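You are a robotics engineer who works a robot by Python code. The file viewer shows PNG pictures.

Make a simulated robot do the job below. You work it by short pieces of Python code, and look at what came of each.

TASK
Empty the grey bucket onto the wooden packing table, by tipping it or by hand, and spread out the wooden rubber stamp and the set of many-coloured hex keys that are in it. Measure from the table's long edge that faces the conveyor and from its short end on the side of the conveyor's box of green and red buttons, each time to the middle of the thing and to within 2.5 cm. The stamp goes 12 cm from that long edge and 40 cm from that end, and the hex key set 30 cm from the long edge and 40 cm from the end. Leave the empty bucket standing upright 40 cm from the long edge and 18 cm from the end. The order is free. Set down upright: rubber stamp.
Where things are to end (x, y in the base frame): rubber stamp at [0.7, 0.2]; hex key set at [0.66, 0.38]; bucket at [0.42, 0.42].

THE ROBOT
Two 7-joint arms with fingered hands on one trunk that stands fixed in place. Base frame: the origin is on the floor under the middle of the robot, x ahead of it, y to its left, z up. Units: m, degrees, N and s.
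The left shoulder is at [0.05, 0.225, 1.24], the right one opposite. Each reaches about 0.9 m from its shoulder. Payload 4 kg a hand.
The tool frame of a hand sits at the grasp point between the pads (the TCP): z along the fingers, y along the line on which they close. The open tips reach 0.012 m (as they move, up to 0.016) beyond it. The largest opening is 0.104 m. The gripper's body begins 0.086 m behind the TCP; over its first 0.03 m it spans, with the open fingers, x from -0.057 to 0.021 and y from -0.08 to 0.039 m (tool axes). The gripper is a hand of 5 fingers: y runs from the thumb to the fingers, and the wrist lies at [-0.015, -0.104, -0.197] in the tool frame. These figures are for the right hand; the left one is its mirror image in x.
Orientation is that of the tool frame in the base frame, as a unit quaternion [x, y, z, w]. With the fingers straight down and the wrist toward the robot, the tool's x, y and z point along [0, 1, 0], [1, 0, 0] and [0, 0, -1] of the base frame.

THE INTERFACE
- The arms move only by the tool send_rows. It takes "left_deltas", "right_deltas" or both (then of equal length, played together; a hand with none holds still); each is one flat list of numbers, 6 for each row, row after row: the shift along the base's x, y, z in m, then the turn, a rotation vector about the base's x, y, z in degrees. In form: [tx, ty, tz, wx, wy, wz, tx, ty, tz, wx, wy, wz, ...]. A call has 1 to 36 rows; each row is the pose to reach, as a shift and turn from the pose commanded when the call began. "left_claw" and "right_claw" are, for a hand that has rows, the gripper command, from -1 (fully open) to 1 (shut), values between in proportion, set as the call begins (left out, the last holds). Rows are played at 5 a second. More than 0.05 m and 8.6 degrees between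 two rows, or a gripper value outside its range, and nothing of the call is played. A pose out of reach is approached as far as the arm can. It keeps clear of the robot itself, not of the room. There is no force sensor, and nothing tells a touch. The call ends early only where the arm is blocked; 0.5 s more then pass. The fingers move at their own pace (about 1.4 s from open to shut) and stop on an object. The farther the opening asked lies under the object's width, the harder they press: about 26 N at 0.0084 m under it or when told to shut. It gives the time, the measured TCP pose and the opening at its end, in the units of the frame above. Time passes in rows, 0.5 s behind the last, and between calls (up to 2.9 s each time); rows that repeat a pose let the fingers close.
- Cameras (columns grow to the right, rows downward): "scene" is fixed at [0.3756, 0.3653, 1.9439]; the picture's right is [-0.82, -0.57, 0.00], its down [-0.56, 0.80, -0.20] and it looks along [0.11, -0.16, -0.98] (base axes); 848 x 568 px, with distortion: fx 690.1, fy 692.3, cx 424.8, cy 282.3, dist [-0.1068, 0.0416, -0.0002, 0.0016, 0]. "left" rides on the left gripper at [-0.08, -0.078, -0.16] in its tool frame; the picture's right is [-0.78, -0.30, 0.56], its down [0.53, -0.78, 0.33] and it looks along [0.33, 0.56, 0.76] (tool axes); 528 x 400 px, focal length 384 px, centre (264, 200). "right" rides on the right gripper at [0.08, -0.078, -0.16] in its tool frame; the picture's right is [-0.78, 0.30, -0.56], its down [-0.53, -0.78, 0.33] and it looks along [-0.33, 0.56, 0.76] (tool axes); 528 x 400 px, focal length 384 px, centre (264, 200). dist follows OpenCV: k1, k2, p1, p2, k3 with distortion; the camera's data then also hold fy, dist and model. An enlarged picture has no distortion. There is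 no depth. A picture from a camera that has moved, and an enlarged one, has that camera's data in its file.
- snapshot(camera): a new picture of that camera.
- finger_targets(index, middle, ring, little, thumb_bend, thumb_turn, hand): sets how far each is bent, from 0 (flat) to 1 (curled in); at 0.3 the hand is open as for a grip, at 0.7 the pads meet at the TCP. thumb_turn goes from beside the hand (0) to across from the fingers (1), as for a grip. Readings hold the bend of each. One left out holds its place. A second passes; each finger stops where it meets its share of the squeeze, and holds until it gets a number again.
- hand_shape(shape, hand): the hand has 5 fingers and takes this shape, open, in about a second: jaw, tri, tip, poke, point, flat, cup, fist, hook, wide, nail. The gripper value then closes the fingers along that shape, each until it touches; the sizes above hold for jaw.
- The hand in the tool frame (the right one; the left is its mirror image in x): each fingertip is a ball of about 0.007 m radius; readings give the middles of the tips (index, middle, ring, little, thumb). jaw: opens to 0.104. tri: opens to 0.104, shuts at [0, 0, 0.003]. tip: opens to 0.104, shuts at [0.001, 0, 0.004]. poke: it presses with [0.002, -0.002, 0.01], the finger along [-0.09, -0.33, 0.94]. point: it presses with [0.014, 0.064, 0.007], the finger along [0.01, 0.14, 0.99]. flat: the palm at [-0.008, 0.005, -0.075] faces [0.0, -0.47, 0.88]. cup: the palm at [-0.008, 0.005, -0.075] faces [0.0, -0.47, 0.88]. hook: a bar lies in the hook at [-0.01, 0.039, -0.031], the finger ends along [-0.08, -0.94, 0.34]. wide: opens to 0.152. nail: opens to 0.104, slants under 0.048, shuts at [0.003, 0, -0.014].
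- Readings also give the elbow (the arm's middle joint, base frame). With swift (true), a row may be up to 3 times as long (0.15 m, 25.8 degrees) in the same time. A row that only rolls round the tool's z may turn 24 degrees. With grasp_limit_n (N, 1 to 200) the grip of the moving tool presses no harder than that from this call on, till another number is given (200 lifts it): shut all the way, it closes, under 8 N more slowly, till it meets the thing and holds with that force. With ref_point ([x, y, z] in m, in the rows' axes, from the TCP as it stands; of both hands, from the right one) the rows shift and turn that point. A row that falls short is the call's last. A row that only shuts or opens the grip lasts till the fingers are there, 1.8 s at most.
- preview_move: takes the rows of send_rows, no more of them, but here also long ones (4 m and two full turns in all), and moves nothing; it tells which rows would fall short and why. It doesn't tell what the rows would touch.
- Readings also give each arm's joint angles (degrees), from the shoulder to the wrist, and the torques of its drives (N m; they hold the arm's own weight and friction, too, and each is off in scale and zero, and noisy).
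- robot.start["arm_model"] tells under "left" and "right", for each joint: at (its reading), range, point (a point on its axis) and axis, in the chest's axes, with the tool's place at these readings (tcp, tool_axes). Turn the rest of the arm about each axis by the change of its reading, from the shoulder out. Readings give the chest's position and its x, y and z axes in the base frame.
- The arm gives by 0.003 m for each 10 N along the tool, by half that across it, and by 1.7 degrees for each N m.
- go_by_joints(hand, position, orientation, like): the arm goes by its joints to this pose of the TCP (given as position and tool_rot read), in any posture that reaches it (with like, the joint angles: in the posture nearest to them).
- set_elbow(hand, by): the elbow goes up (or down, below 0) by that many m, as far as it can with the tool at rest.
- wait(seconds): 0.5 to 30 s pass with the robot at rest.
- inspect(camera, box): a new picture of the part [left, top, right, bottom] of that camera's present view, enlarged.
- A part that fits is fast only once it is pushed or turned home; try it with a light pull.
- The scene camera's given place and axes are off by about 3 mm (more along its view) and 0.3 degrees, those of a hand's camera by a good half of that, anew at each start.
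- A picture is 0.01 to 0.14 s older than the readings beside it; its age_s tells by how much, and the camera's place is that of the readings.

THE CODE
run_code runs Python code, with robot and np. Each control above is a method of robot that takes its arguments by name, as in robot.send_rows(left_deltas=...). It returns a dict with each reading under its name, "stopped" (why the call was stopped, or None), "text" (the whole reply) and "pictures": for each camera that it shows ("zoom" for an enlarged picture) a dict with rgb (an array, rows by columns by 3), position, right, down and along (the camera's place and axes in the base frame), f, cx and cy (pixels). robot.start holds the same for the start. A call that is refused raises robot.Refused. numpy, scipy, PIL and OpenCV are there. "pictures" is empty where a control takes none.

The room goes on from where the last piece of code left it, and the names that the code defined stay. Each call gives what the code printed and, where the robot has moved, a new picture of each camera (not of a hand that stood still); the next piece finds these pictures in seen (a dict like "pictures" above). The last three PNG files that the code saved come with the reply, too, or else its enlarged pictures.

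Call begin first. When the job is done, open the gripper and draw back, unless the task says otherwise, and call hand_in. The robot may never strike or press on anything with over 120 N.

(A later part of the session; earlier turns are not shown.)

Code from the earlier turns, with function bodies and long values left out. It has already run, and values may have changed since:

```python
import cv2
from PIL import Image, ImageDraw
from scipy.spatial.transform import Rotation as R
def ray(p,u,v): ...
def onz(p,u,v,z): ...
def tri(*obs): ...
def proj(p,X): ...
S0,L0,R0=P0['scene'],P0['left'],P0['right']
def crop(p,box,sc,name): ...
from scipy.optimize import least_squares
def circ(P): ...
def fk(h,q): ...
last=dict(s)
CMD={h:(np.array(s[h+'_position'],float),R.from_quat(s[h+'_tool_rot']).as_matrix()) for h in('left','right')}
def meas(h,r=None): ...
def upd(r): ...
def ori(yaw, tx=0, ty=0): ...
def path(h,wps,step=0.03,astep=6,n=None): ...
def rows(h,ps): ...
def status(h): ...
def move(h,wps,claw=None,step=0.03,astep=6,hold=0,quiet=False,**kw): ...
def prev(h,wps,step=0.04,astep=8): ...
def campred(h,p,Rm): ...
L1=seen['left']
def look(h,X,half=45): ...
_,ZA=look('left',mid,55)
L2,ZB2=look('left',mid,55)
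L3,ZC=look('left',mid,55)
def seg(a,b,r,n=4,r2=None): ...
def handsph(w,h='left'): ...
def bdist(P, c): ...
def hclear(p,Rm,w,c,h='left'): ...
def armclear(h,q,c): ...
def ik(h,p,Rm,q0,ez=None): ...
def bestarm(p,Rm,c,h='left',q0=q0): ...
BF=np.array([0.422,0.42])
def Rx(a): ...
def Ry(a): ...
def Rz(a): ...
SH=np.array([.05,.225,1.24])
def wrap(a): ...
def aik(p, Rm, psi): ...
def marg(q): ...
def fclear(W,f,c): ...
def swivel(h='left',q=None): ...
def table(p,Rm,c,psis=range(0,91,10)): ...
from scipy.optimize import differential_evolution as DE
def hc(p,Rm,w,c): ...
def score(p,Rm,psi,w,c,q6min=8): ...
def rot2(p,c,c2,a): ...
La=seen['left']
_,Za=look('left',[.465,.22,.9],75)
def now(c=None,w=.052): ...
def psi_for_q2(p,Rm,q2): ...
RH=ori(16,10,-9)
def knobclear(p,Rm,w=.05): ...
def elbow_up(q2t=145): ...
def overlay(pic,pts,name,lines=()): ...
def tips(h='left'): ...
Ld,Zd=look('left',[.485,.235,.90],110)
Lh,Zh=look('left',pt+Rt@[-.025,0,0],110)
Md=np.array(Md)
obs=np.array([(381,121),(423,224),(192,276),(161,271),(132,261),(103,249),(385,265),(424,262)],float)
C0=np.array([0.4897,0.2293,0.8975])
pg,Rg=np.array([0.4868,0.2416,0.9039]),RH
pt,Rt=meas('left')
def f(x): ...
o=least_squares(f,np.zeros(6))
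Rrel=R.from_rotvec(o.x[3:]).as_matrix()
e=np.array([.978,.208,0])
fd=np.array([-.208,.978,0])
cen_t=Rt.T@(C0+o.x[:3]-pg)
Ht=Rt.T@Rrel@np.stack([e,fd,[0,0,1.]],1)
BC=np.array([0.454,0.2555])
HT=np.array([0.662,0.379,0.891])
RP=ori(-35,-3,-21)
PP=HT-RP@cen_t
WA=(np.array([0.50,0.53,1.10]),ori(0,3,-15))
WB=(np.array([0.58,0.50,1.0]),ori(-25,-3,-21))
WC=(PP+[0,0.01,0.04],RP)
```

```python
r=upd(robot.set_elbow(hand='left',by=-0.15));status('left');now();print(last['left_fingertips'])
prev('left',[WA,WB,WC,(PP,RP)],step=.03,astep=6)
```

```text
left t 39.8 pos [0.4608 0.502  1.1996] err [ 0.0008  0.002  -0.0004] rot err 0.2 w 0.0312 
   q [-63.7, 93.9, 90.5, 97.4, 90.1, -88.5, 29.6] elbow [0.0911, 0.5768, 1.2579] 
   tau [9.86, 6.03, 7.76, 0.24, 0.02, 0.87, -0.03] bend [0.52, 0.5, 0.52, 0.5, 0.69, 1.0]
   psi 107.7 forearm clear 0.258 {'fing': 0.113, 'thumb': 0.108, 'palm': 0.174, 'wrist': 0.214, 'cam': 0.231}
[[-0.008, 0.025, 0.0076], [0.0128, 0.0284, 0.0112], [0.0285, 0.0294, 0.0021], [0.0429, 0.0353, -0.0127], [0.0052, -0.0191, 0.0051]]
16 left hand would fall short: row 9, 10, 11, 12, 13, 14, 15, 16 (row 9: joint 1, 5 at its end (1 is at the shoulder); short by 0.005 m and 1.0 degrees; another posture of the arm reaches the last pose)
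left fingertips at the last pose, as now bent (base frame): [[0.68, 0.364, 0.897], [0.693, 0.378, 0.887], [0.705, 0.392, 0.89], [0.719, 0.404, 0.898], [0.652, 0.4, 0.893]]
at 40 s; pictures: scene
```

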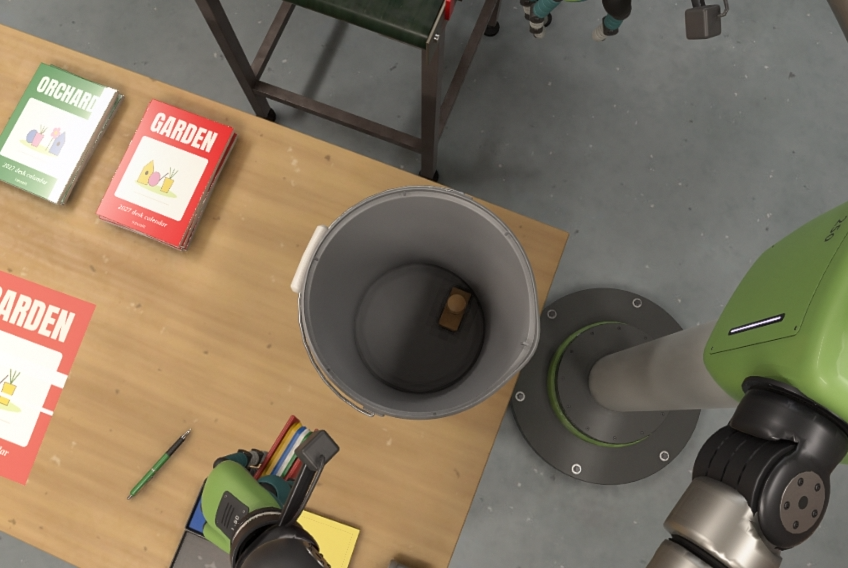

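```python
qa=np.array(last['left_joint angles']);p,Rm=CMD['left']
for psi in(108,112,116,120,125):
    for q in aik(p,Rm,psi)[0]:
        if marg(q)>0 and q[5]<0:
            dev=[fk('left',qa+(q-qa)*t) for t in np.linspace(0,1,11)]
            print(psi,q.round(),'max dev',np.array([d[0]-p for d in dev])[np.argmax([np.linalg.norm(d[0]-p) for d in dev])],max(np.degrees(R.from_matrix(d[1]@Rm.T).magnitude()) for d in dev))
```

```text
108 [114.  86. -87.  98.  90. -89.  30.] max dev [-0.0179  0.025  -0.0043] 3.864183942720707
112 [ 78.  85. -48.  98.  88. -92.  30.] max dev [-0.0206  0.0284 -0.0047] 4.188987907631513
116 [ 61.  83. -29.  98.  85. -95.  29.] max dev [-0.025   0.034  -0.0045] 4.921265855894479
120 [ 53.  80. -18.  98.  82. -98.  29.] max dev [-0.0304  0.0405 -0.0054] 5.816721155611065
125 [  49.   76.  -11.   98.   79. -102.   28.] max dev [-0.0377  0.0491 -0.0074] 7.001639486222295
at 40 s; pictures: none, as the robot has not moved
```

```python
def goj(h,p,Rm,like):
    r=upd(robot.go_by_joints(hand=h,position=[float(x) for x in p],orientation=[float(x) for x in R.from_matrix(Rm).as_quat()],like=[float(x) for x in like]))
    if r['stopped']:print('STOPPED',r['text']);CMD[h]=meas(h)
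    else:CMD[h]=(np.array(p,float),Rm)
    status(h);return r
goj('left',p,Rm,[61,83,-29,98,85,-95,29]);now();print(last['left_fingertips'])
prev('left',[WA,WB,WC,(PP,RP)],step=.03,astep=6)
```

```text
left t 44.8 pos [0.4605 0.5023 1.2002] err [0.0005 0.0023 0.0002] rot err 0.3 w 0.0312 
   q [60.0, 82.3, -27.4, 97.5, 84.5, -95.3, 29.7] elbow [0.1092, 0.5696, 1.2272] 
   tau [9.72, 7.92, 8.45, 0.08, -0.04, 0.86, -0.06] bend [0.52, 0.5, 0.52, 0.5, 0.69, 1.0]
   psi 116.5 forearm clear 0.248 {'fing': 0.113, 'thumb': 0.108, 'palm': 0.174, 'wrist': 0.215, 'cam': 0.232}
[[-0.008, 0.025, 0.0076], [0.0128, 0.0284, 0.0112], [0.0285, 0.0294, 0.0021], [0.0429, 0.0353, -0.0127], [0.0052, -0.0191, 0.0051]]
16 every row is in reach
left fingertips at the last pose, as now bent (base frame): [[0.68, 0.365, 0.897], [0.693, 0.378, 0.886], [0.704, 0.392, 0.889], [0.718, 0.404, 0.897], [0.651, 0.401, 0.892]]
at 45 s; pictures: scene
```

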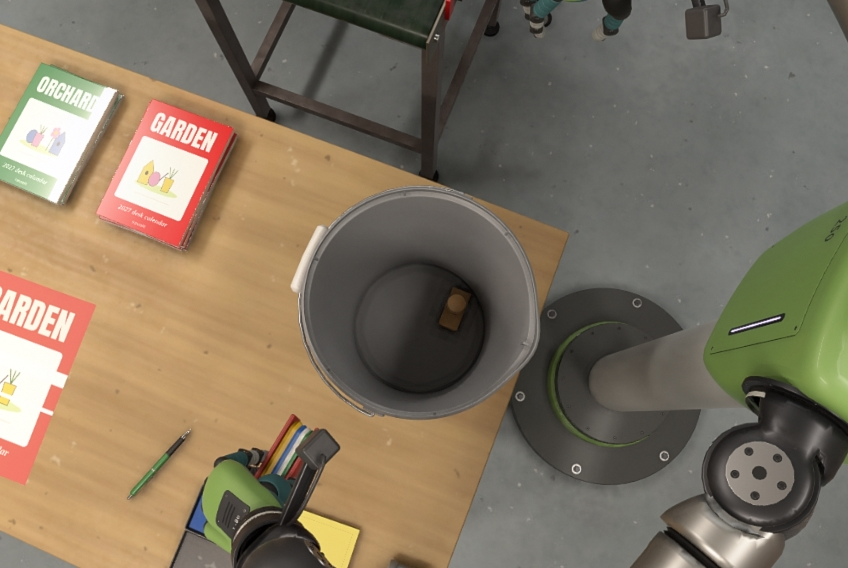

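```python
move('left',[WA,WB],step=.02,astep=4);now()
Li=robot.snapshot(camera='left')['pictures']['left']
if 60<swivel()<125:
    move('left',[WC],step=.02,astep=4);now();print(last['left_fingertips'])
```

```text
left t 47.8 pos [0.5813 0.4982 0.9989] err [ 0.0013 -0.0018 -0.0011] rot err 0.3 w 0.0315 
   q [51.9, 62.0, -36.3, 58.2, 104.8, -75.6, -33.7] elbow [0.1974, 0.5294, 1.1448] 
   tau [16.53, 8.74, 7.27, 3.44, 0.94, 0.5, 0.0] bend [0.52, 0.5, 0.52, 0.5, 0.69, 1.0]
   psi 114.5 forearm clear 0.162 {'fing': 0.123, 'thumb': 0.126, 'palm': 0.132, 'wrist': 0.155, 'cam': 0.106}
left t 49.9 pos [0.6658 0.3971 0.9397] err [ 0.0014 -0.0001 -0.0002] rot err 0.2 w 0.0315 
   q [62.1, 40.6, -41.0, 37.3, 96.7, -76.5, -45.0] elbow [0.2993, 0.4408, 1.1253] 
   tau [20.8, 5.46, 5.56, 5.35, 1.05, 0.4, 0.07] bend [0.52, 0.5, 0.52, 0.5, 0.69, 1.0]
   psi 124.4 forearm clear 0.045 {'fing': 0.124, 'thumb': 0.109, 'palm': 0.11, 'wrist': 0.111, 'cam': 0.044}
[[-0.008, 0.025, 0.0076], [0.0128, 0.0284, 0.0112], [0.0285, 0.0294, 0.0021], [0.0429, 0.0353, -0.0127], [0.0052, -0.0191, 0.0051]]
at 50 s; pictures: scene, left
```

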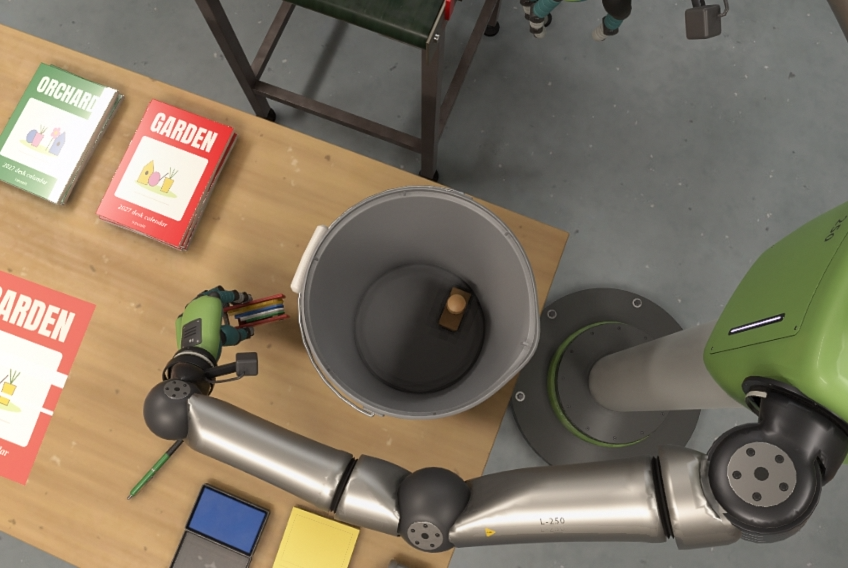

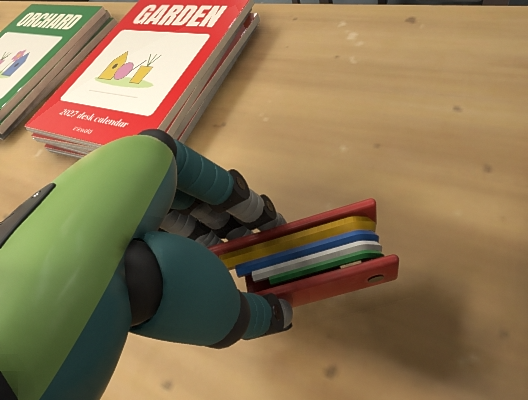

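```python
Lj=seen['left'];Sj=seen['scene']
r=upd(robot.set_elbow(hand='left',by=0.04));now()
def ortho(p,z,x0,x1,y0,y1,res=.001):
    X,Y=np.meshgrid(np.arange(x0,x1,res),np.arange(y0,y1,res));uv=proj(p,np.c_[X.ravel(),Y.ravel(),np.full(X.size,z)]).astype(np.float32)
    return cv2.remap(p['rgb'],uv[:,0].reshape(X.shape),uv[:,1].reshape(X.shape),cv2.INTER_LINEAR)
def hp(im):
    g=im.astype(np.float32).mean(2);return cv2.GaussianBlur(g,(0,0),1.2)-cv2.GaussianBlur(g,(0,0),6)
box=(.66,.76,.12,.30)
for nm,o_ in(('Li',Li),('L2',L2),('La',La),('Lh',Lh)):
    sc=[]
    for z_ in np.arange(.86,.895,.002):
        a=hp(ortho(Lj,z_,*box))[8:-8,8:-8];b=hp(ortho(o_,z_,*box))[8:-8,8:-8];sc.append((round(float((a*b).sum()/np.sqrt((a*a).sum()*(b*b).sum()+1e-9)),2),round(z_,3)))
    print(nm,sorted(sc)[-3:])
Image.fromarray(np.hstack([ortho(p_,.877,.55,.85,.05,.5) for p_ in(Lj,Li,L2,S0)])).save('or.png')
```

```text
psi 123.3 forearm clear 0.046 {'fing': 0.124, 'thumb': 0.109, 'palm': 0.11, 'wrist': 0.111, 'cam': 0.044}
Li [(0.86, np.float64(0.878)), (0.89, np.float64(0.88)), (0.89, np.float64(0.882))]
L2 [(0.05, np.float64(0.88)), (0.06, np.float64(0.884)), (0.07, np.float64(0.882))]
La [(0.02, np.float64(0.886)), (0.03, np.float64(0.882)), (0.03, np.float64(0.884))]
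Lh [(0.05, np.float64(0.886)), (0.06, np.float64(0.888)), (0.06, np.float64(0.89))]
at 51 s; pictures: scene, or.png
```

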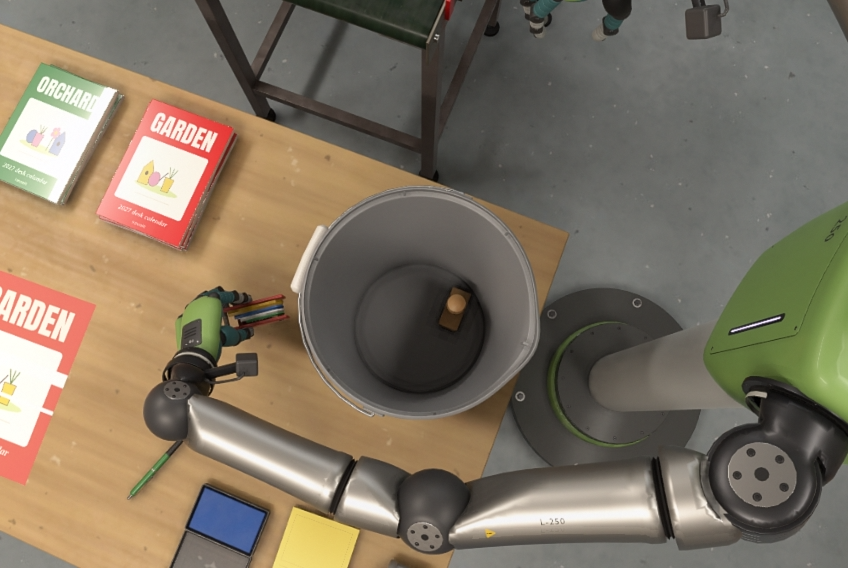

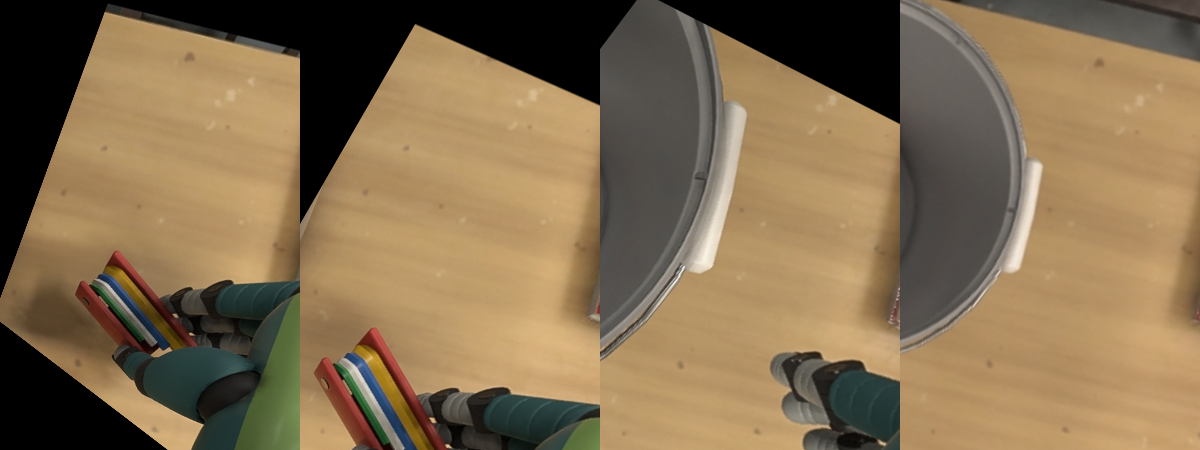

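```python
PP=np.array([0.664,0.388,0.903])
move('left',[(PP+[0,0,.010],RP)],step=.01);now()
for dz in(.005,.001):
    move('left',[(PP+[0,0,dz],RP)],step=.004);now();print(last['left_fingertips'])
pt,Rt=meas('left');Lk,Zk=look('left',pt+Rt@[-.025,0,0],110)
```

```text
left t 52.4 pos [0.6638 0.3875 0.9132] err [-0.0002 -0.0005  0.0002] rot err 0.3 w 0.0315 
   q [59.9, 39.8, -41.7, 37.1, 97.7, -73.8, -46.2] elbow [0.2979, 0.4392, 1.114] 
   tau [20.44, 5.37, 4.88, 5.49, 0.98, 0.36, 0.07] bend [0.52, 0.5, 0.52, 0.5, 0.69, 1.0]
   psi 123.1 forearm clear 0.039 {'fing': 0.129, 'thumb': 0.11, 'palm': 0.105, 'wrist': 0.103, 'cam': 0.031}
left t 53.2 pos [0.6639 0.3885 0.9084] err [-0.0001  0.0005  0.0004] rot err 0.3 w 0.0315 
   q [59.7, 39.4, -41.6, 36.2, 97.7, -73.6, -47.1] elbow [0.296, 0.4396, 1.1117] 
   tau [21.42, 4.38, 5.05, 4.62, 1.06, 0.26, -0.04] bend [0.52, 0.5, 0.52, 0.5, 0.69, 1.0]
   psi 123.2 forearm clear 0.037 {'fing': 0.132, 'thumb': 0.113, 'palm': 0.106, 'wrist': 0.104, 'cam': 0.031}
[[-0.008, 0.025, 0.0076], [0.0128, 0.0284, 0.0112], [0.0285, 0.0294, 0.0021], [0.0429, 0.0353, -0.0127], [0.0052, -0.0191, 0.0051]]
left t 53.9 pos [0.6641 0.3879 0.9035] err [ 0.0001 -0.0001 -0.0005] rot err 0.3 w 0.0323 
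   q [59.8, 38.9, -41.5, 35.0, 97.6, -73.5, -47.8] elbow [0.2998, 0.4315, 1.112] 
   tau [20.84, 4.92, 4.54, 4.04, 0.76, 0.23, -0.05] bend [0.51, 0.5, 0.53, 0.5, 0.69, 1.0]
   psi 123.4 forearm clear 0.036 {'fing': 0.134, 'thumb': 0.115, 'palm': 0.107, 'wrist': 0.105, 'cam': 0.031}
[[-0.0085, 0.026, 0.0079], [0.0128, 0.0284, 0.0112], [0.0288, 0.0282, 0.0026], [0.0429, 0.0353, -0.0127], [0.0067, -0.0196, 0.0051]]
at 54 s; pictures: scene, left, 099_zoom.png
```

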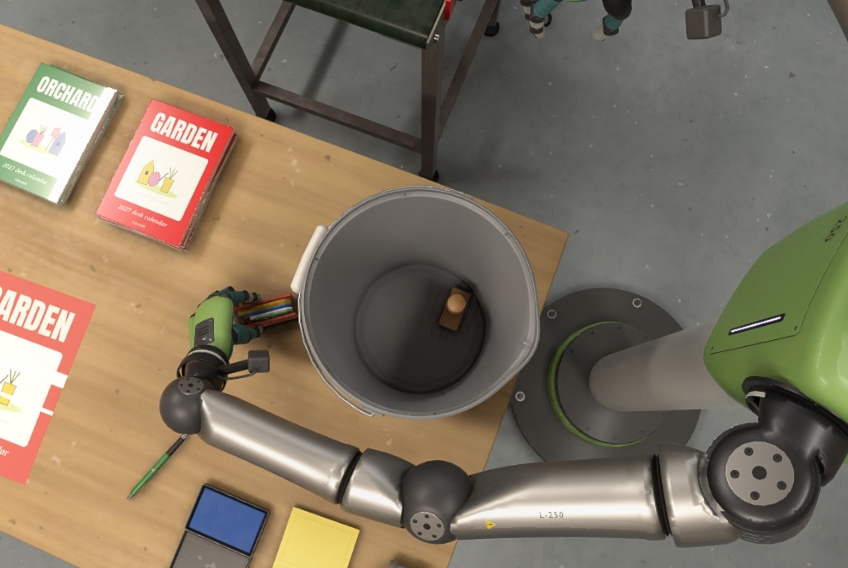

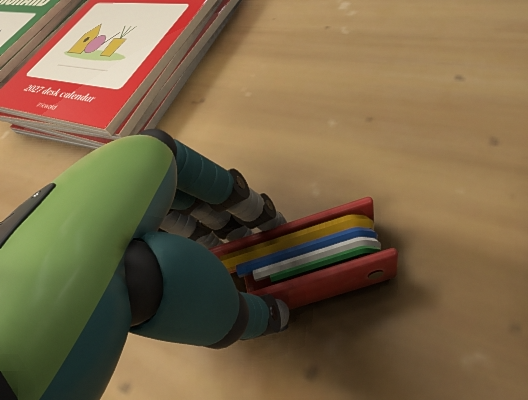

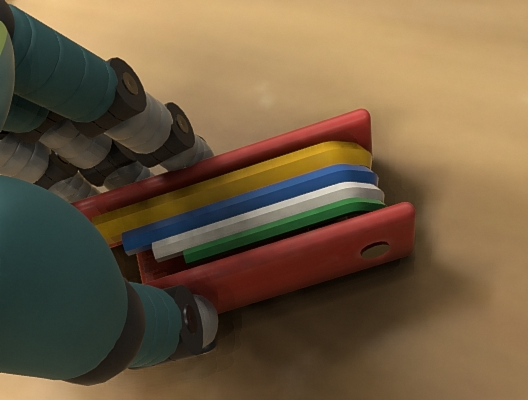

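```python
move('left',[(PP+[0,0,-.001],RP)],step=.004);now();print(last['left_fingertips'])
move('left',[(PP+[0,0,-.001],RP)],claw=-0.2,hold=3);now();print(last['left_fingertips'])
Ll=robot.snapshot(camera='left')['pictures']['left']
move('left',[(PP+[0,0.004,.05],RP),(PP+[-.02,0.05,.10],RP)],step=.015);now()
```

```text
left t 54.7 pos [0.6641 0.388  0.9031] err [0.0001 0.     0.0011] rot err 0.3 w 0.0318 
   q [59.9, 38.7, -41.5, 34.8, 97.6, -73.6, -48.0] elbow [0.2994, 0.4359, 1.112] 
   tau [19.18, 4.86, 4.39, 4.62, 0.86, 0.28, -0.12] bend [0.51, 0.5, 0.54, 0.5, 0.69, 1.0]
   psi 123.5 forearm clear 0.034 {'fing': 0.134, 'thumb': 0.115, 'palm': 0.107, 'wrist': 0.105, 'cam': 0.031}
[[-0.0091, 0.0273, 0.009], [0.0128, 0.0272, 0.0119], [0.0284, 0.0268, 0.002], [0.0429, 0.0353, -0.0127], [0.0034, -0.0183, 0.0058]]
left t 57.4 pos [0.6647 0.3884 0.9029] err [0.0007 0.0004 0.0009] rot err 0.3 w 0.0643 
   q [59.8, 38.7, -41.5, 34.7, 97.6, -73.5, -48.1] elbow [0.3016, 0.4314, 1.1124] 
   tau [20.45, 5.25, 4.16, 4.23, 0.78, 0.27, -0.07] bend [0.46, 0.46, 0.43, 0.35, 0.45, 0.99]
   psi 123.5 forearm clear 0.035 {'fing': 0.135, 'thumb': 0.116, 'palm': 0.108, 'wrist': 0.106, 'cam': 0.032}
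[[-0.0062, 0.0387, 0.0032], [0.0105, 0.0389, 0.0043], [0.027, 0.0435, 0.001], [0.0437, 0.0534, -0.016], [0.0002, -0.0383, 0.0037]]
left t 59.7 pos [0.6438 0.4388 1.0037] err [-0.0002  0.0008  0.0007] rot err 0.3 w 0.063 
   q [64.9, 46.6, -39.1, 41.6, 97.0, -83.1, -42.1] elbow [0.2823, 0.4718, 1.1491] 
   tau [19.71, 4.69, 4.71, 4.13, 0.74, 0.24, -0.07] bend [0.46, 0.46, 0.46, 0.49, 0.46, 0.99]
   psi 125.5 forearm clear 0.088 {'fing': 0.119, 'thumb': 0.109, 'palm': 0.124, 'wrist': 0.136, 'cam': 0.086}
at 60 s; pictures: scene, left
```

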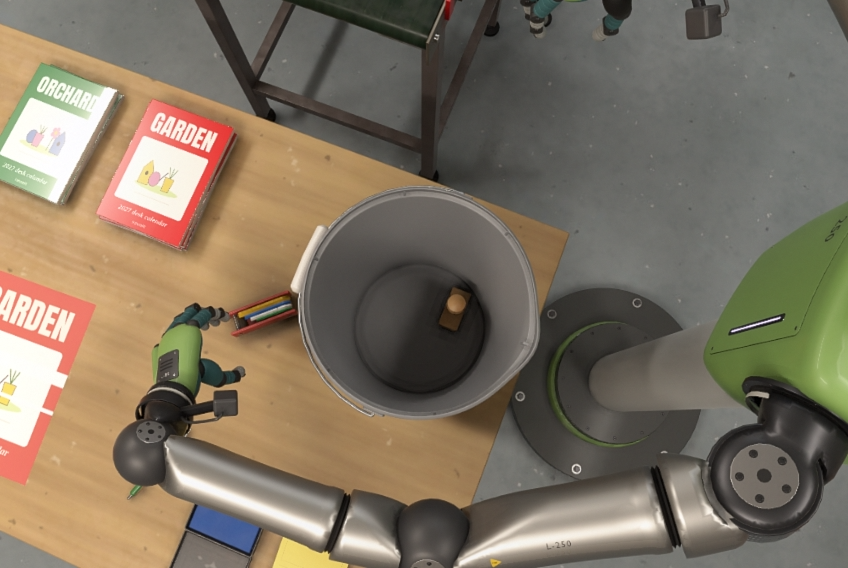

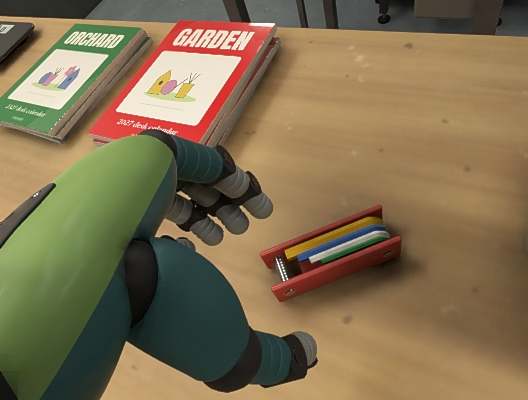

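```python
Lm=seen['left']
cs=np.array([onz(Lm,u,v,.907) for u,v in((260,253),(381,206),(400,238),(273,289))]);print(cs,cs.mean(0))
print('pivot L',tri((Lh,505,322),(L0,478,286)),'grip',tri((L1,292,68),(L2,344,162)),tri((L1,394,16),(L2,396,44)))
def rimp(c,az,r,z):return np.r_[c+r*np.array([np.cos(np.radians(az)),np.sin(np.radians(az))]),z]
AZL,AZR=118,270
RL=ori(AZL-180,0,8);RR=ori(AZR-180,0,-8)
wl=[([0.55,0.52,1.10],ori(-45,-3,-10)),([0.44,0.48,1.19],RL),(rimp(BC,AZL,.134,1.19),RL)]
prev('left',wl+[(rimp(BC,AZL,.134,1.115),RL),(rimp(BF,AZL,.134,1.13),RL)])
wr=[([0.47,0.0,1.22],ori(60,0,-8)),(rimp(BC,AZR,.134,1.19),RR)]
prev('right',wr+[(rimp(BC,AZR,.134,1.115),RR),(rimp(BF,AZR,.134,1.13),RR)])
```

```text
[[0.7073 0.4148 0.907 ]
 [0.6484 0.3294 0.907 ]
 [0.6226 0.3471 0.907 ]
 [0.6794 0.4325 0.907 ]] [0.6644 0.3809 0.907 ]
pivot L (array([0.418 , 0.3962, 1.1252]), [0.0002, 0.0002]) grip (array([0.5834, 0.3299, 1.1265]), [0.0012, 0.0012]) (array([0.6086, 0.2455, 1.1165]), [0.0, 0.0])
18 every row is in reach
left fingertips at the last pose, as now bent (base frame): [[0.372, 0.502, 1.125], [0.388, 0.509, 1.128], [0.401, 0.516, 1.134], [0.41, 0.527, 1.146], [0.341, 0.573, 1.127]]
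16 every row is in reach
right fingertips at the last pose, as now bent (base frame): [[0.416, 0.319, 1.125], [0.433, 0.319, 1.128], [0.449, 0.32, 1.134], [0.463, 0.322, 1.148], [0.422, 0.253, 1.127]]
at 60 s; pictures: scene
```

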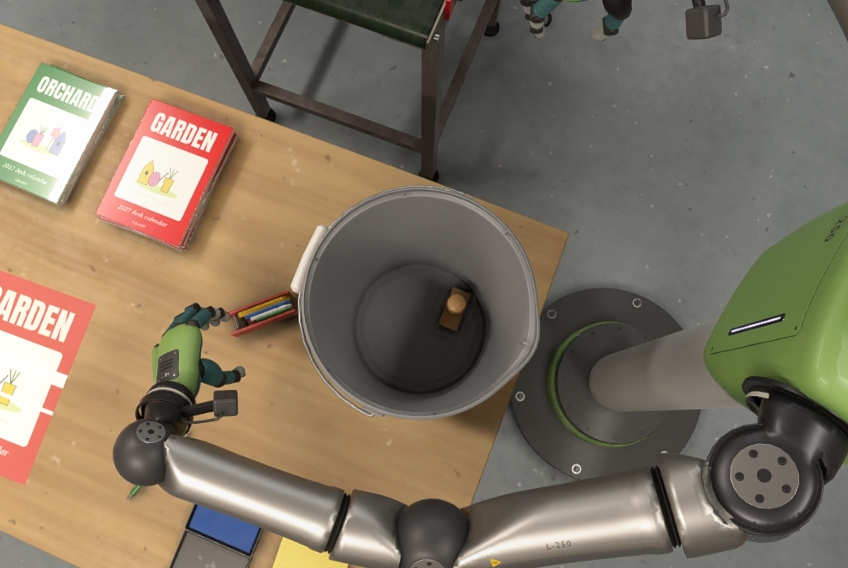

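```python
move('left',wl,claw=-0.1,step=.03,astep=6);now()
move('right',wr,claw=-0.1,step=.03,astep=6)
```

```text
left t 63.2 pos [0.3911 0.3716 1.1906] err [ 0.     -0.0022  0.0006] rot err 0.2 w 0.0572 
   q [53.3, 94.2, -28.1, 116.3, 119.6, -76.7, -37.3] elbow [0.0479, 0.5757, 1.2653] 
   tau [6.61, 7.75, 7.15, -1.38, 0.31, 0.88, -0.04] bend [0.48, 0.48, 0.48, 0.48, 0.48, 1.0]
   psi 102.8 forearm clear 0.231 {'fing': 0.051, 'thumb': 0.046, 'palm': 0.122, 'wrist': 0.17, 'cam': 0.206}
right t 65.8 pos [0.4535 0.1238 1.1905] err [-0.0005  0.0023  0.0005] rot err 0.3 w 0.0562 
   q [85.4, 9.0, -59.2, 95.9, 84.9, -83.0, -8.3] elbow [0.3995, -0.2614, 1.2237] 
   tau [20.09, 0.13, 7.26, 1.9, -0.06, 1.37, -0.07] bend [0.48, 0.48, 0.48, 0.48, 0.49, 1.0]
at 66 s; pictures: scene, right, left
```

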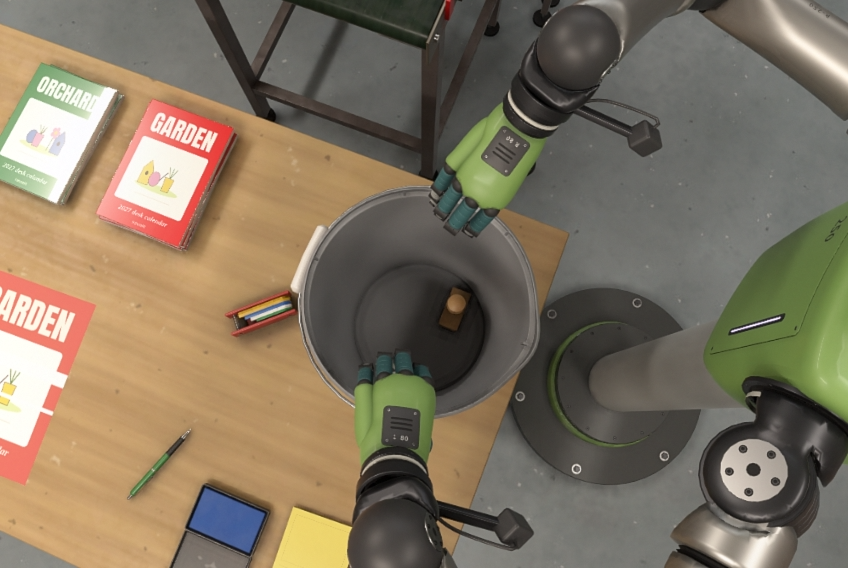

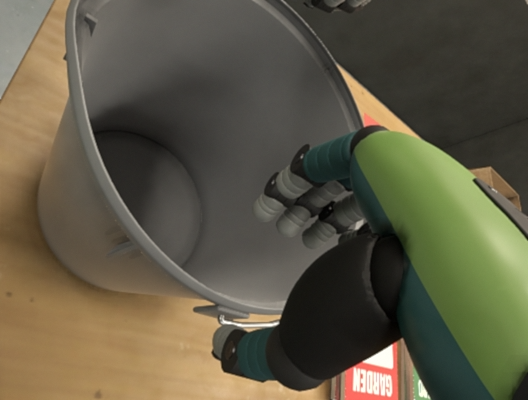

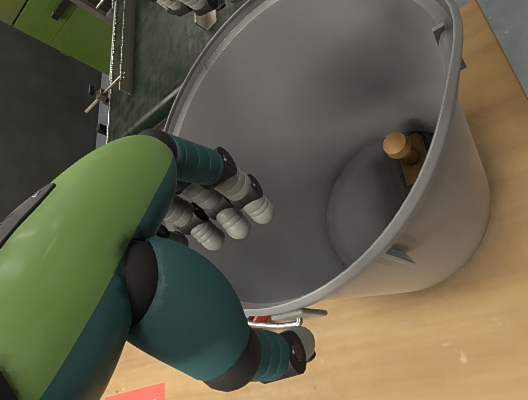

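```python
Ln,Rn=seen['left'],seen['right']
Zn=robot.inspect(camera='left',box=[355,115,455,195])['pictures']['zoom']
circle=lambda c,r,z:[rimp(c,a,r,z) for a in range(0,361,4)]
def vis(p,l):return [x for x in l if (x-p['position'])@p['along']>0.03]
overlay(Ln,[rimp(BC,AZL,.14,1.14),rimp(BC,104,.146,1.125)],'o1.png',[vis(Ln,circle(BC,.14,1.14))])
overlay(Rn,[rimp(BC,AZR,.14,1.14),rimp(BC,284,.146,1.125)],'o2.png',[vis(Rn,circle(BC,.14,1.14))])
Image.fromarray(Zn['rgb']).resize((1056,800),Image.BICUBIC).save('o3.png')
```

```text
at 66 s; pictures: o1.png, o2.png, o3.png
```

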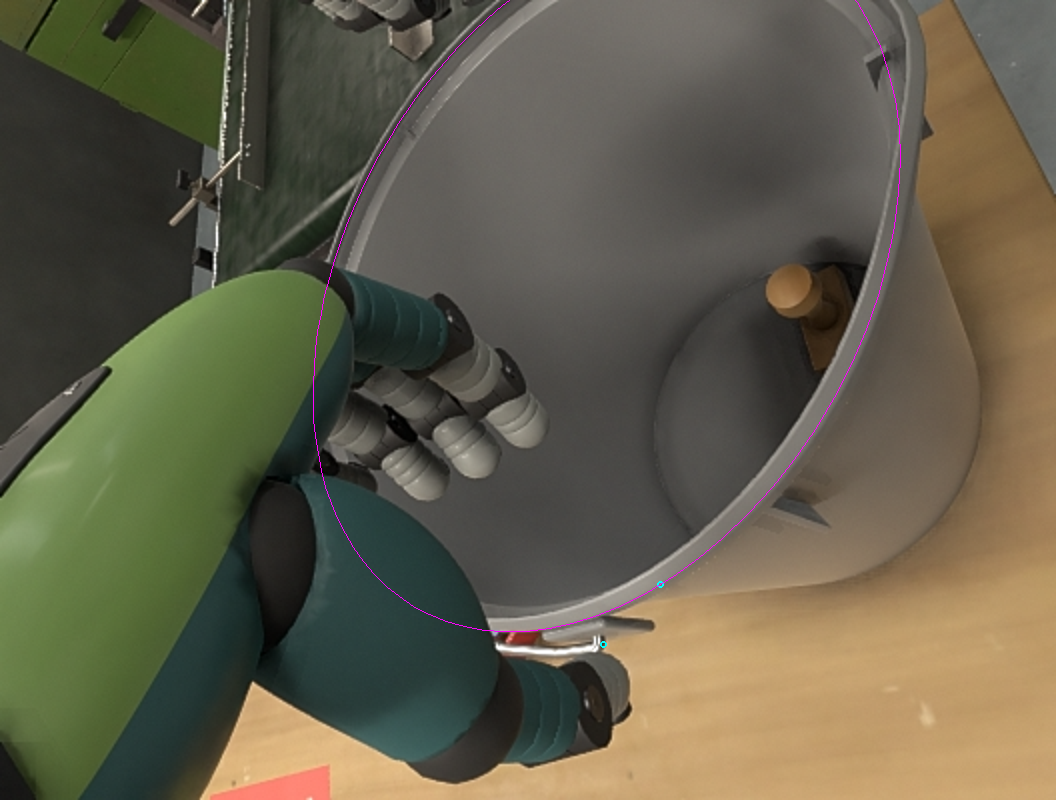

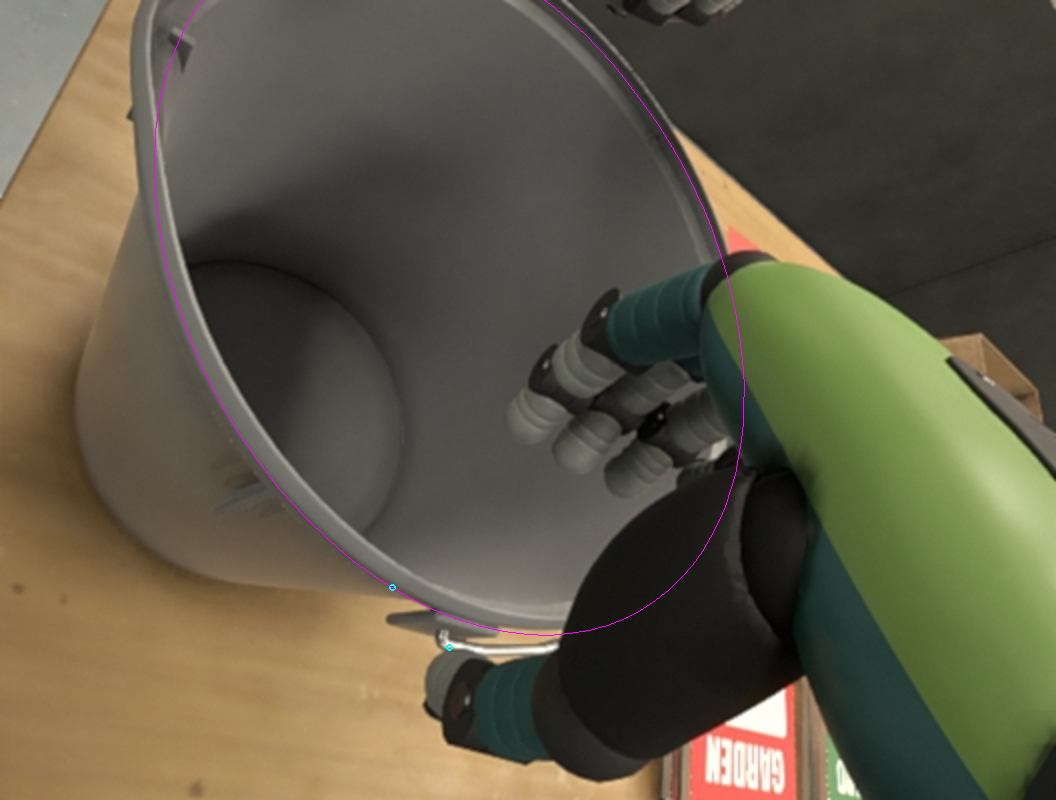

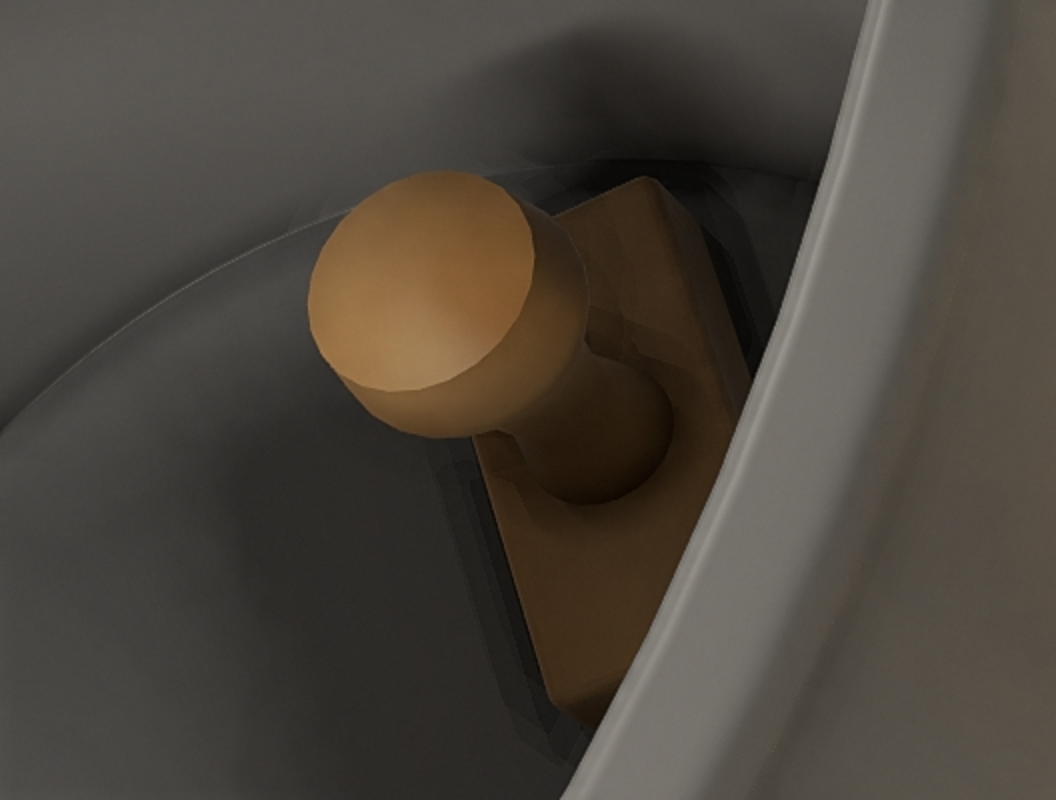

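```python
print('knob top disc',tri((Zn,211,140),(ZA,371,311),(ZC,346,283),(Za,326,310)))
print('base corners',tri((Zn,325,88),(ZA,429,310),(ZC,424,295),(Za,418,316)),tri((Zn,276,350),(ZA,217,301),(ZC,231,298),(Za,247,291)))
ZRIM=1.145;ZB0=0.884
KN=np.array([0.4236,0.2035,0.947]);BF=np.array([0.423,0.422])
def score2(p,Rm,psi,w,c):
    qs,W,f=aik(p,Rm,psi)
    if not qs:return -1,None
    q=qs[2]
    return min(hc(p,Rm,w,c),fclear(W,f,c))-.003*max(0,12-marg(q))-.002*max(0,15-abs(q[5])),q
for a in(-30,-15,0,15,30):
  for txm in(5,12):
    P=rot2(KN,BC,BF,a)
    o=DE(lambda x:-score2(P,ori(*x[:3]),x[3],.045,BF)[0],[(-100,60),(-5,txm),(-30,10),(35,70)],seed=0,maxiter=25,popsize=10,polish=False)
    print(a,txm,o.x.round(),round(-o.fun,3),score2(P,ori(*o.x[:3]),o.x[3],.045,BF)[1].round())
```

```text
knob top disc (array([0.4232, 0.203 , 0.9569]), [0.0005, 0.0008, 0.0014, 0.001])
base corners (array([0.4161, 0.1702, 0.9041]), [0.0004, 0.0015, 0.001, 0.0015]) (array([0.4317, 0.235 , 0.9023]), [0.0008, 0.0017, 0.0011, 0.0016])
-30 5 [-77.   5. -20.  49.] 0.016 [-46. 116.  10.  97. 151. -62. -83.]
-30 12 [-62.  12. -23.  46.] 0.021 [-42. 118.   5.  99. 152. -56. -70.]
-15 5 [-70.   5. -24.  52.] 0.013 [-50. 115.  15.  95. 152. -62. -75.]
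-15 12 [-49.  12. -20.  47.] 0.019 [-35. 117.  -1. 104. 150. -45. -58.]
0 5 [-54.   5. -17.  51.] 0.011 [-36. 114.   2. 104. 152. -44. -66.]
0 12 [-35.  12. -19.  46.] 0.018 [-32. 118.  -5. 108. 151. -35. -47.]
15 5 [-41.   5. -17.  50.] 0.01 [-33. 114.  -2. 108. 152. -33. -55.]
15 12 [-21.  12. -20.  44.] 0.018 [-31. 120.  -8. 111. 152. -25. -36.]
30 5 [-25.   5. -16.  48.] 0.01 [-29. 116.  -7. 112. 148. -21. -39.]
30 12 [ -5.  12. -19.  43.] 0.018 [-29. 121.  -9. 114. 137. -15.  -8.]
at 66 s; pictures: none, as the robot has not moved
```

```python
def move2(dl,n,lc=None,rc=None,hold=0,**kw):
    # dl: list of (left pos, right pos) waypoints, n rows each
    a={};ends={}
    for i,h in enumerate(('left','right')):
        ps=path(h,[(w[i],None) for w in dl],n=n);ps+=[ps[-1]]*hold;a[h+'_deltas']=rows(h,ps);ends[h]=ps[-1]
    if lc is not None:a['left_claw']=lc
    if rc is not None:a['right_claw']=rc
    r=upd(robot.send_rows(**a,**kw))
    for h in ends:CMD[h]=meas(h) if r['stopped'] else ends[h]
    if r['stopped']:print('STOPPED',r['text'])
    status('left');status('right');return r
GL,GR=rimp(BC,AZL,.133,1.12),rimp(BC,AZR,.133,1.12)
move2([(GL,GR)],5)
move2([(GL,GR)],1,lc=1,rc=1,hold=2,grasp_limit_n=20)
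print(last['left_fingertips'],last['right_fingertips'])
```

```text
left t 67.2 pos [0.3903 0.3721 1.1193] err [-0.0013 -0.0008 -0.0007] rot err 0.1 w 0.0572 
   q [51.9, 99.9, -42.1, 120.4, 119.2, -62.5, -44.6] elbow [0.0222, 0.5719, 1.2828] 
   tau [5.86, 7.3, 7.73, -1.26, 0.38, 0.6, 0.0] bend [0.48, 0.48, 0.48, 0.48, 0.48, 1.0]
right t 67.2 pos [0.4539 0.1226 1.1189] err [-0.0001  0.0001 -0.0011] rot err 0.2 w 0.0562 
   q [78.6, 11.5, -64.0, 100.0, 79.5, -77.5, -8.8] elbow [0.3916, -0.2749, 1.1817] 
   tau [19.8, -0.04, 7.46, 2.51, 0.16, 1.24, -0.17] bend [0.48, 0.48, 0.48, 0.48, 0.49, 1.0]
left t 70.3 pos [0.3908 0.372  1.1191] err [-0.0008 -0.0009 -0.0009] rot err 0.3 w 0.003 
   q [51.9, 99.9, -42.3, 120.4, 119.5, -62.4, -45.1] elbow [0.0222, 0.5719, 1.2828] 
   tau [6.56, 8.01, 7.95, -2.33, 0.07, 0.49, 0.03] bend [0.69, 0.68, 0.67, 0.68, 0.71, 1.0]
right t 70.3 pos [0.455  0.1251 1.119 ] err [ 0.001   0.0026 -0.001 ] rot err 0.3 w 0.0013 
   q [78.5, 11.5, -63.9, 100.0, 79.6, -77.3, -9.1] elbow [0.3916, -0.2749, 1.1817] 
   tau [19.59, 1.48, 7.41, 2.17, -0.12, 0.58, -0.1] bend [0.69, 0.69, 0.68, 0.68, 0.71, 1.0]
[[-0.0043, 0.0086, 0.0034], [0.0112, 0.0097, 0.0043], [0.0282, 0.0114, -0.0003], [0.0427, 0.0111, -0.0117], [0.0013, -0.0052, 0.0018]] [[0.0074, 0.0078, 0.0033], [-0.0114, 0.0089, 0.0048], [-0.0273, 0.0104, -0.0002], [-0.0429, 0.0123, -0.0118], [-0.0003, -0.0052, 0.0026]]
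at 70 s; pictures: scene, right, left
```

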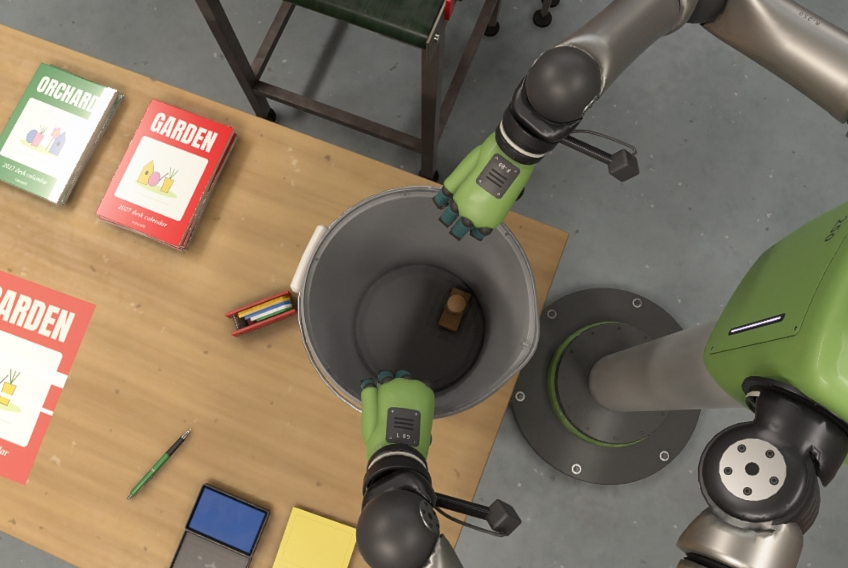

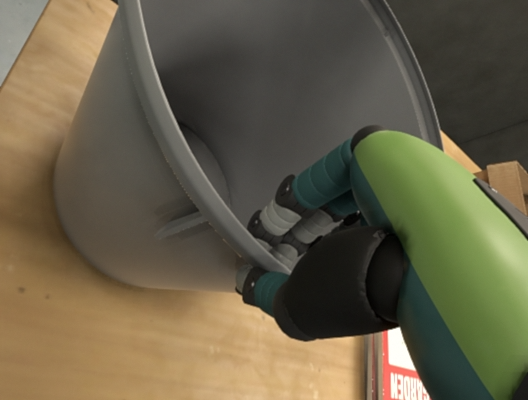

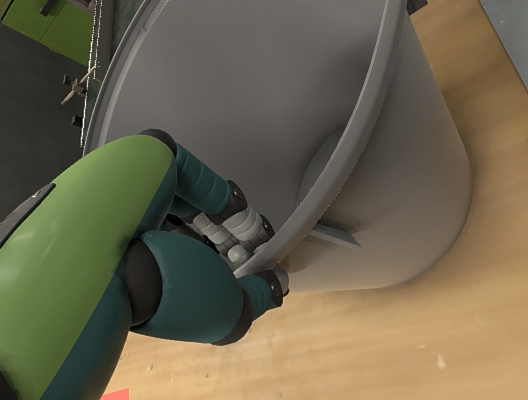

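```python
Lo,Ro,So=seen['left'],seen['right'],seen['scene']
up=np.array([0,0,.02]);D=np.r_[BF-BC,0];print(D)
a={h+'_deltas':rows(h,path(h,[(g+up,None),(g+up+D,None),(g+D,None)],step=.02)) for h,g in(('left',GL),('right',GR))}
print(robot.preview_move(**a)['text'])
move2([(GL+up,GR+up)],6)
print(last['left_fingertips'],last['right_fingertips'])
```

```text
[-0.031   0.1665  0.    ]
every row is in reach
left fingertips at the last pose, as now bent (base frame): [[0.361, 0.531, 1.115], [0.375, 0.536, 1.118], [0.391, 0.542, 1.124], [0.402, 0.548, 1.138], [0.359, 0.544, 1.118]]
right fingertips at the last pose, as now bent (base frame): [[0.416, 0.297, 1.115], [0.434, 0.298, 1.118], [0.45, 0.299, 1.124], [0.464, 0.301, 1.138], [0.423, 0.284, 1.118]]
left t 72.0 pos [0.3915 0.3721 1.1383] err [-0.0001 -0.0008 -0.0017] rot err 0.3 w 0.0027 
   q [53.1, 98.8, -39.2, 119.2, 120.1, -66.3, -43.2] elbow [0.0262, 0.5744, 1.2778] 
   tau [6.81, 9.19, 8.32, -2.42, -0.09, 0.37, -0.04] bend [0.69, 0.68, 0.67, 0.69, 0.71, 1.0]
right t 72.0 pos [0.4542 0.1238 1.1393] err [ 0.0002  0.0013 -0.0007] rot err 0.3 w 0.0015 
   q [80.4, 10.9, -62.6, 99.0, 81.3, -78.9, -8.7] elbow [0.3911, -0.2765, 1.1892] 
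   tau [21.09, 1.19, 7.75, 1.24, -0.49, 0.45, -0.2] bend [0.69, 0.68, 0.68, 0.7, 0.71, 1.0]
[[-0.0054, 0.0088, 0.0041], [0.0112, 0.0097, 0.0043], [0.0282, 0.0114, -0.0003], [0.0432, 0.0117, -0.0121], [0.0013, -0.0052, 0.0018]] [[0.0074, 0.0078, 0.0033], [-0.0114, 0.0089, 0.0048], [-0.0273, 0.0104, -0.0002], [-0.043, 0.0103, -0.0124], [-0.0003, -0.0052, 0.0026]]
at 72 s; pictures: scene, right, left
```

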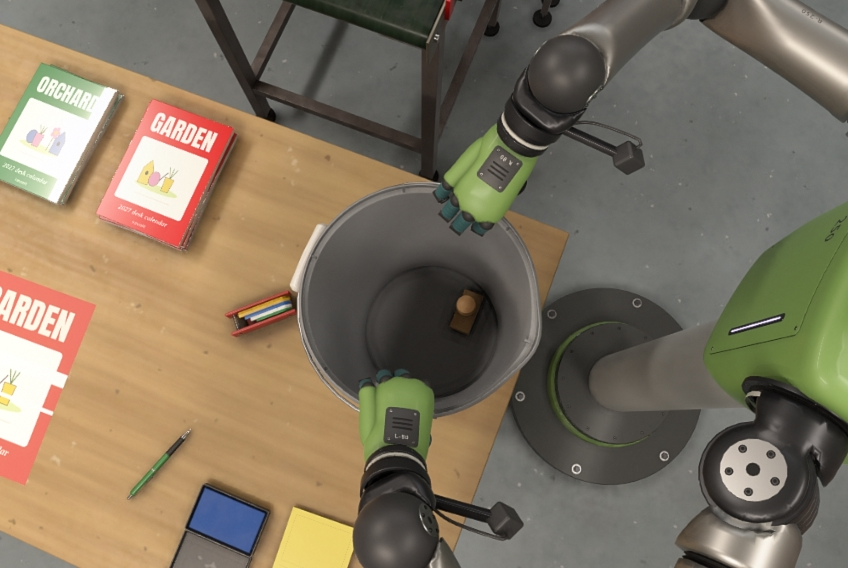

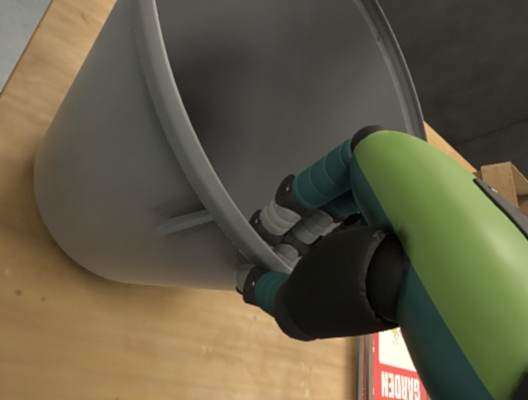

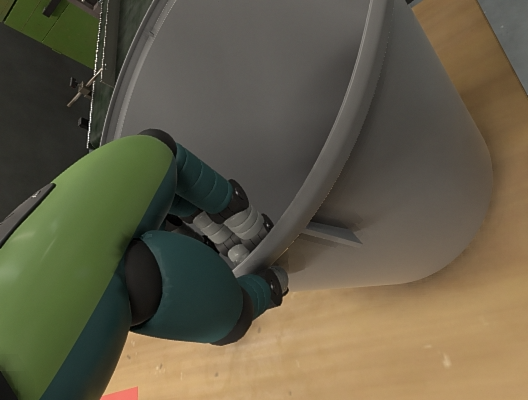

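```python
def knobpx(S):
    im=S['rgb'].astype(int);m=(im[...,0]>125)&(im[...,0]-im[...,2]>65)&(im[...,0]-im[...,1]>25)&(im[...,1]>80)
    return m
ax=(GL-GR)/np.linalg.norm(GL-GR)
test=R.from_rotvec(ax*np.radians(4)).apply([0,0,-.24]);print('bottom shift for +4',test)
sg=1 if test[0]>0 else -1
def turn2(deg,n=5):
    Q=R.from_rotvec(ax*np.radians(deg)).as_matrix();a={};e={}
    for h in('left','right'):
        ps=path(h,[(None,Q@CMD[h][1])],n=n);a[h+'_deltas']=rows(h,ps);e[h]=ps[-1]
    r=upd(robot.send_rows(**a))
    for h in e:CMD[h]=meas(h) if r['stopped'] else e[h]
    print(r['stopped']);status('left');status('right')
turn2(4*sg)
```

```text
bottom shift for +4 [-0.0162 -0.0041 -0.2394]
None
left t 73.5 pos [0.3915 0.3719 1.1382] err [-0.0001 -0.001  -0.0018] rot err 0.2 w 0.0026 
   q [53.6, 101.6, -40.9, 121.7, 119.7, -61.6, -45.3] elbow [0.0118, 0.5677, 1.2832] 
   tau [6.13, 9.09, 8.04, -2.7, -0.28, 0.64, -0.16] bend [0.69, 0.68, 0.68, 0.7, 0.71, 1.0]
right t 73.5 pos [0.4542 0.1236 1.1395] err [ 0.0002  0.0011 -0.0005] rot err 0.5 w 0.0019 
   q [80.0, 12.1, -63.0, 102.2, 77.9, -77.1, -8.3] elbow [0.394, -0.2822, 1.1872] 
   tau [20.22, 2.02, 7.91, 1.56, -0.69, 0.62, -0.27] bend [0.69, 0.68, 0.68, 0.7, 0.71, 1.0]
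at 73 s; pictures: scene, right, left
```

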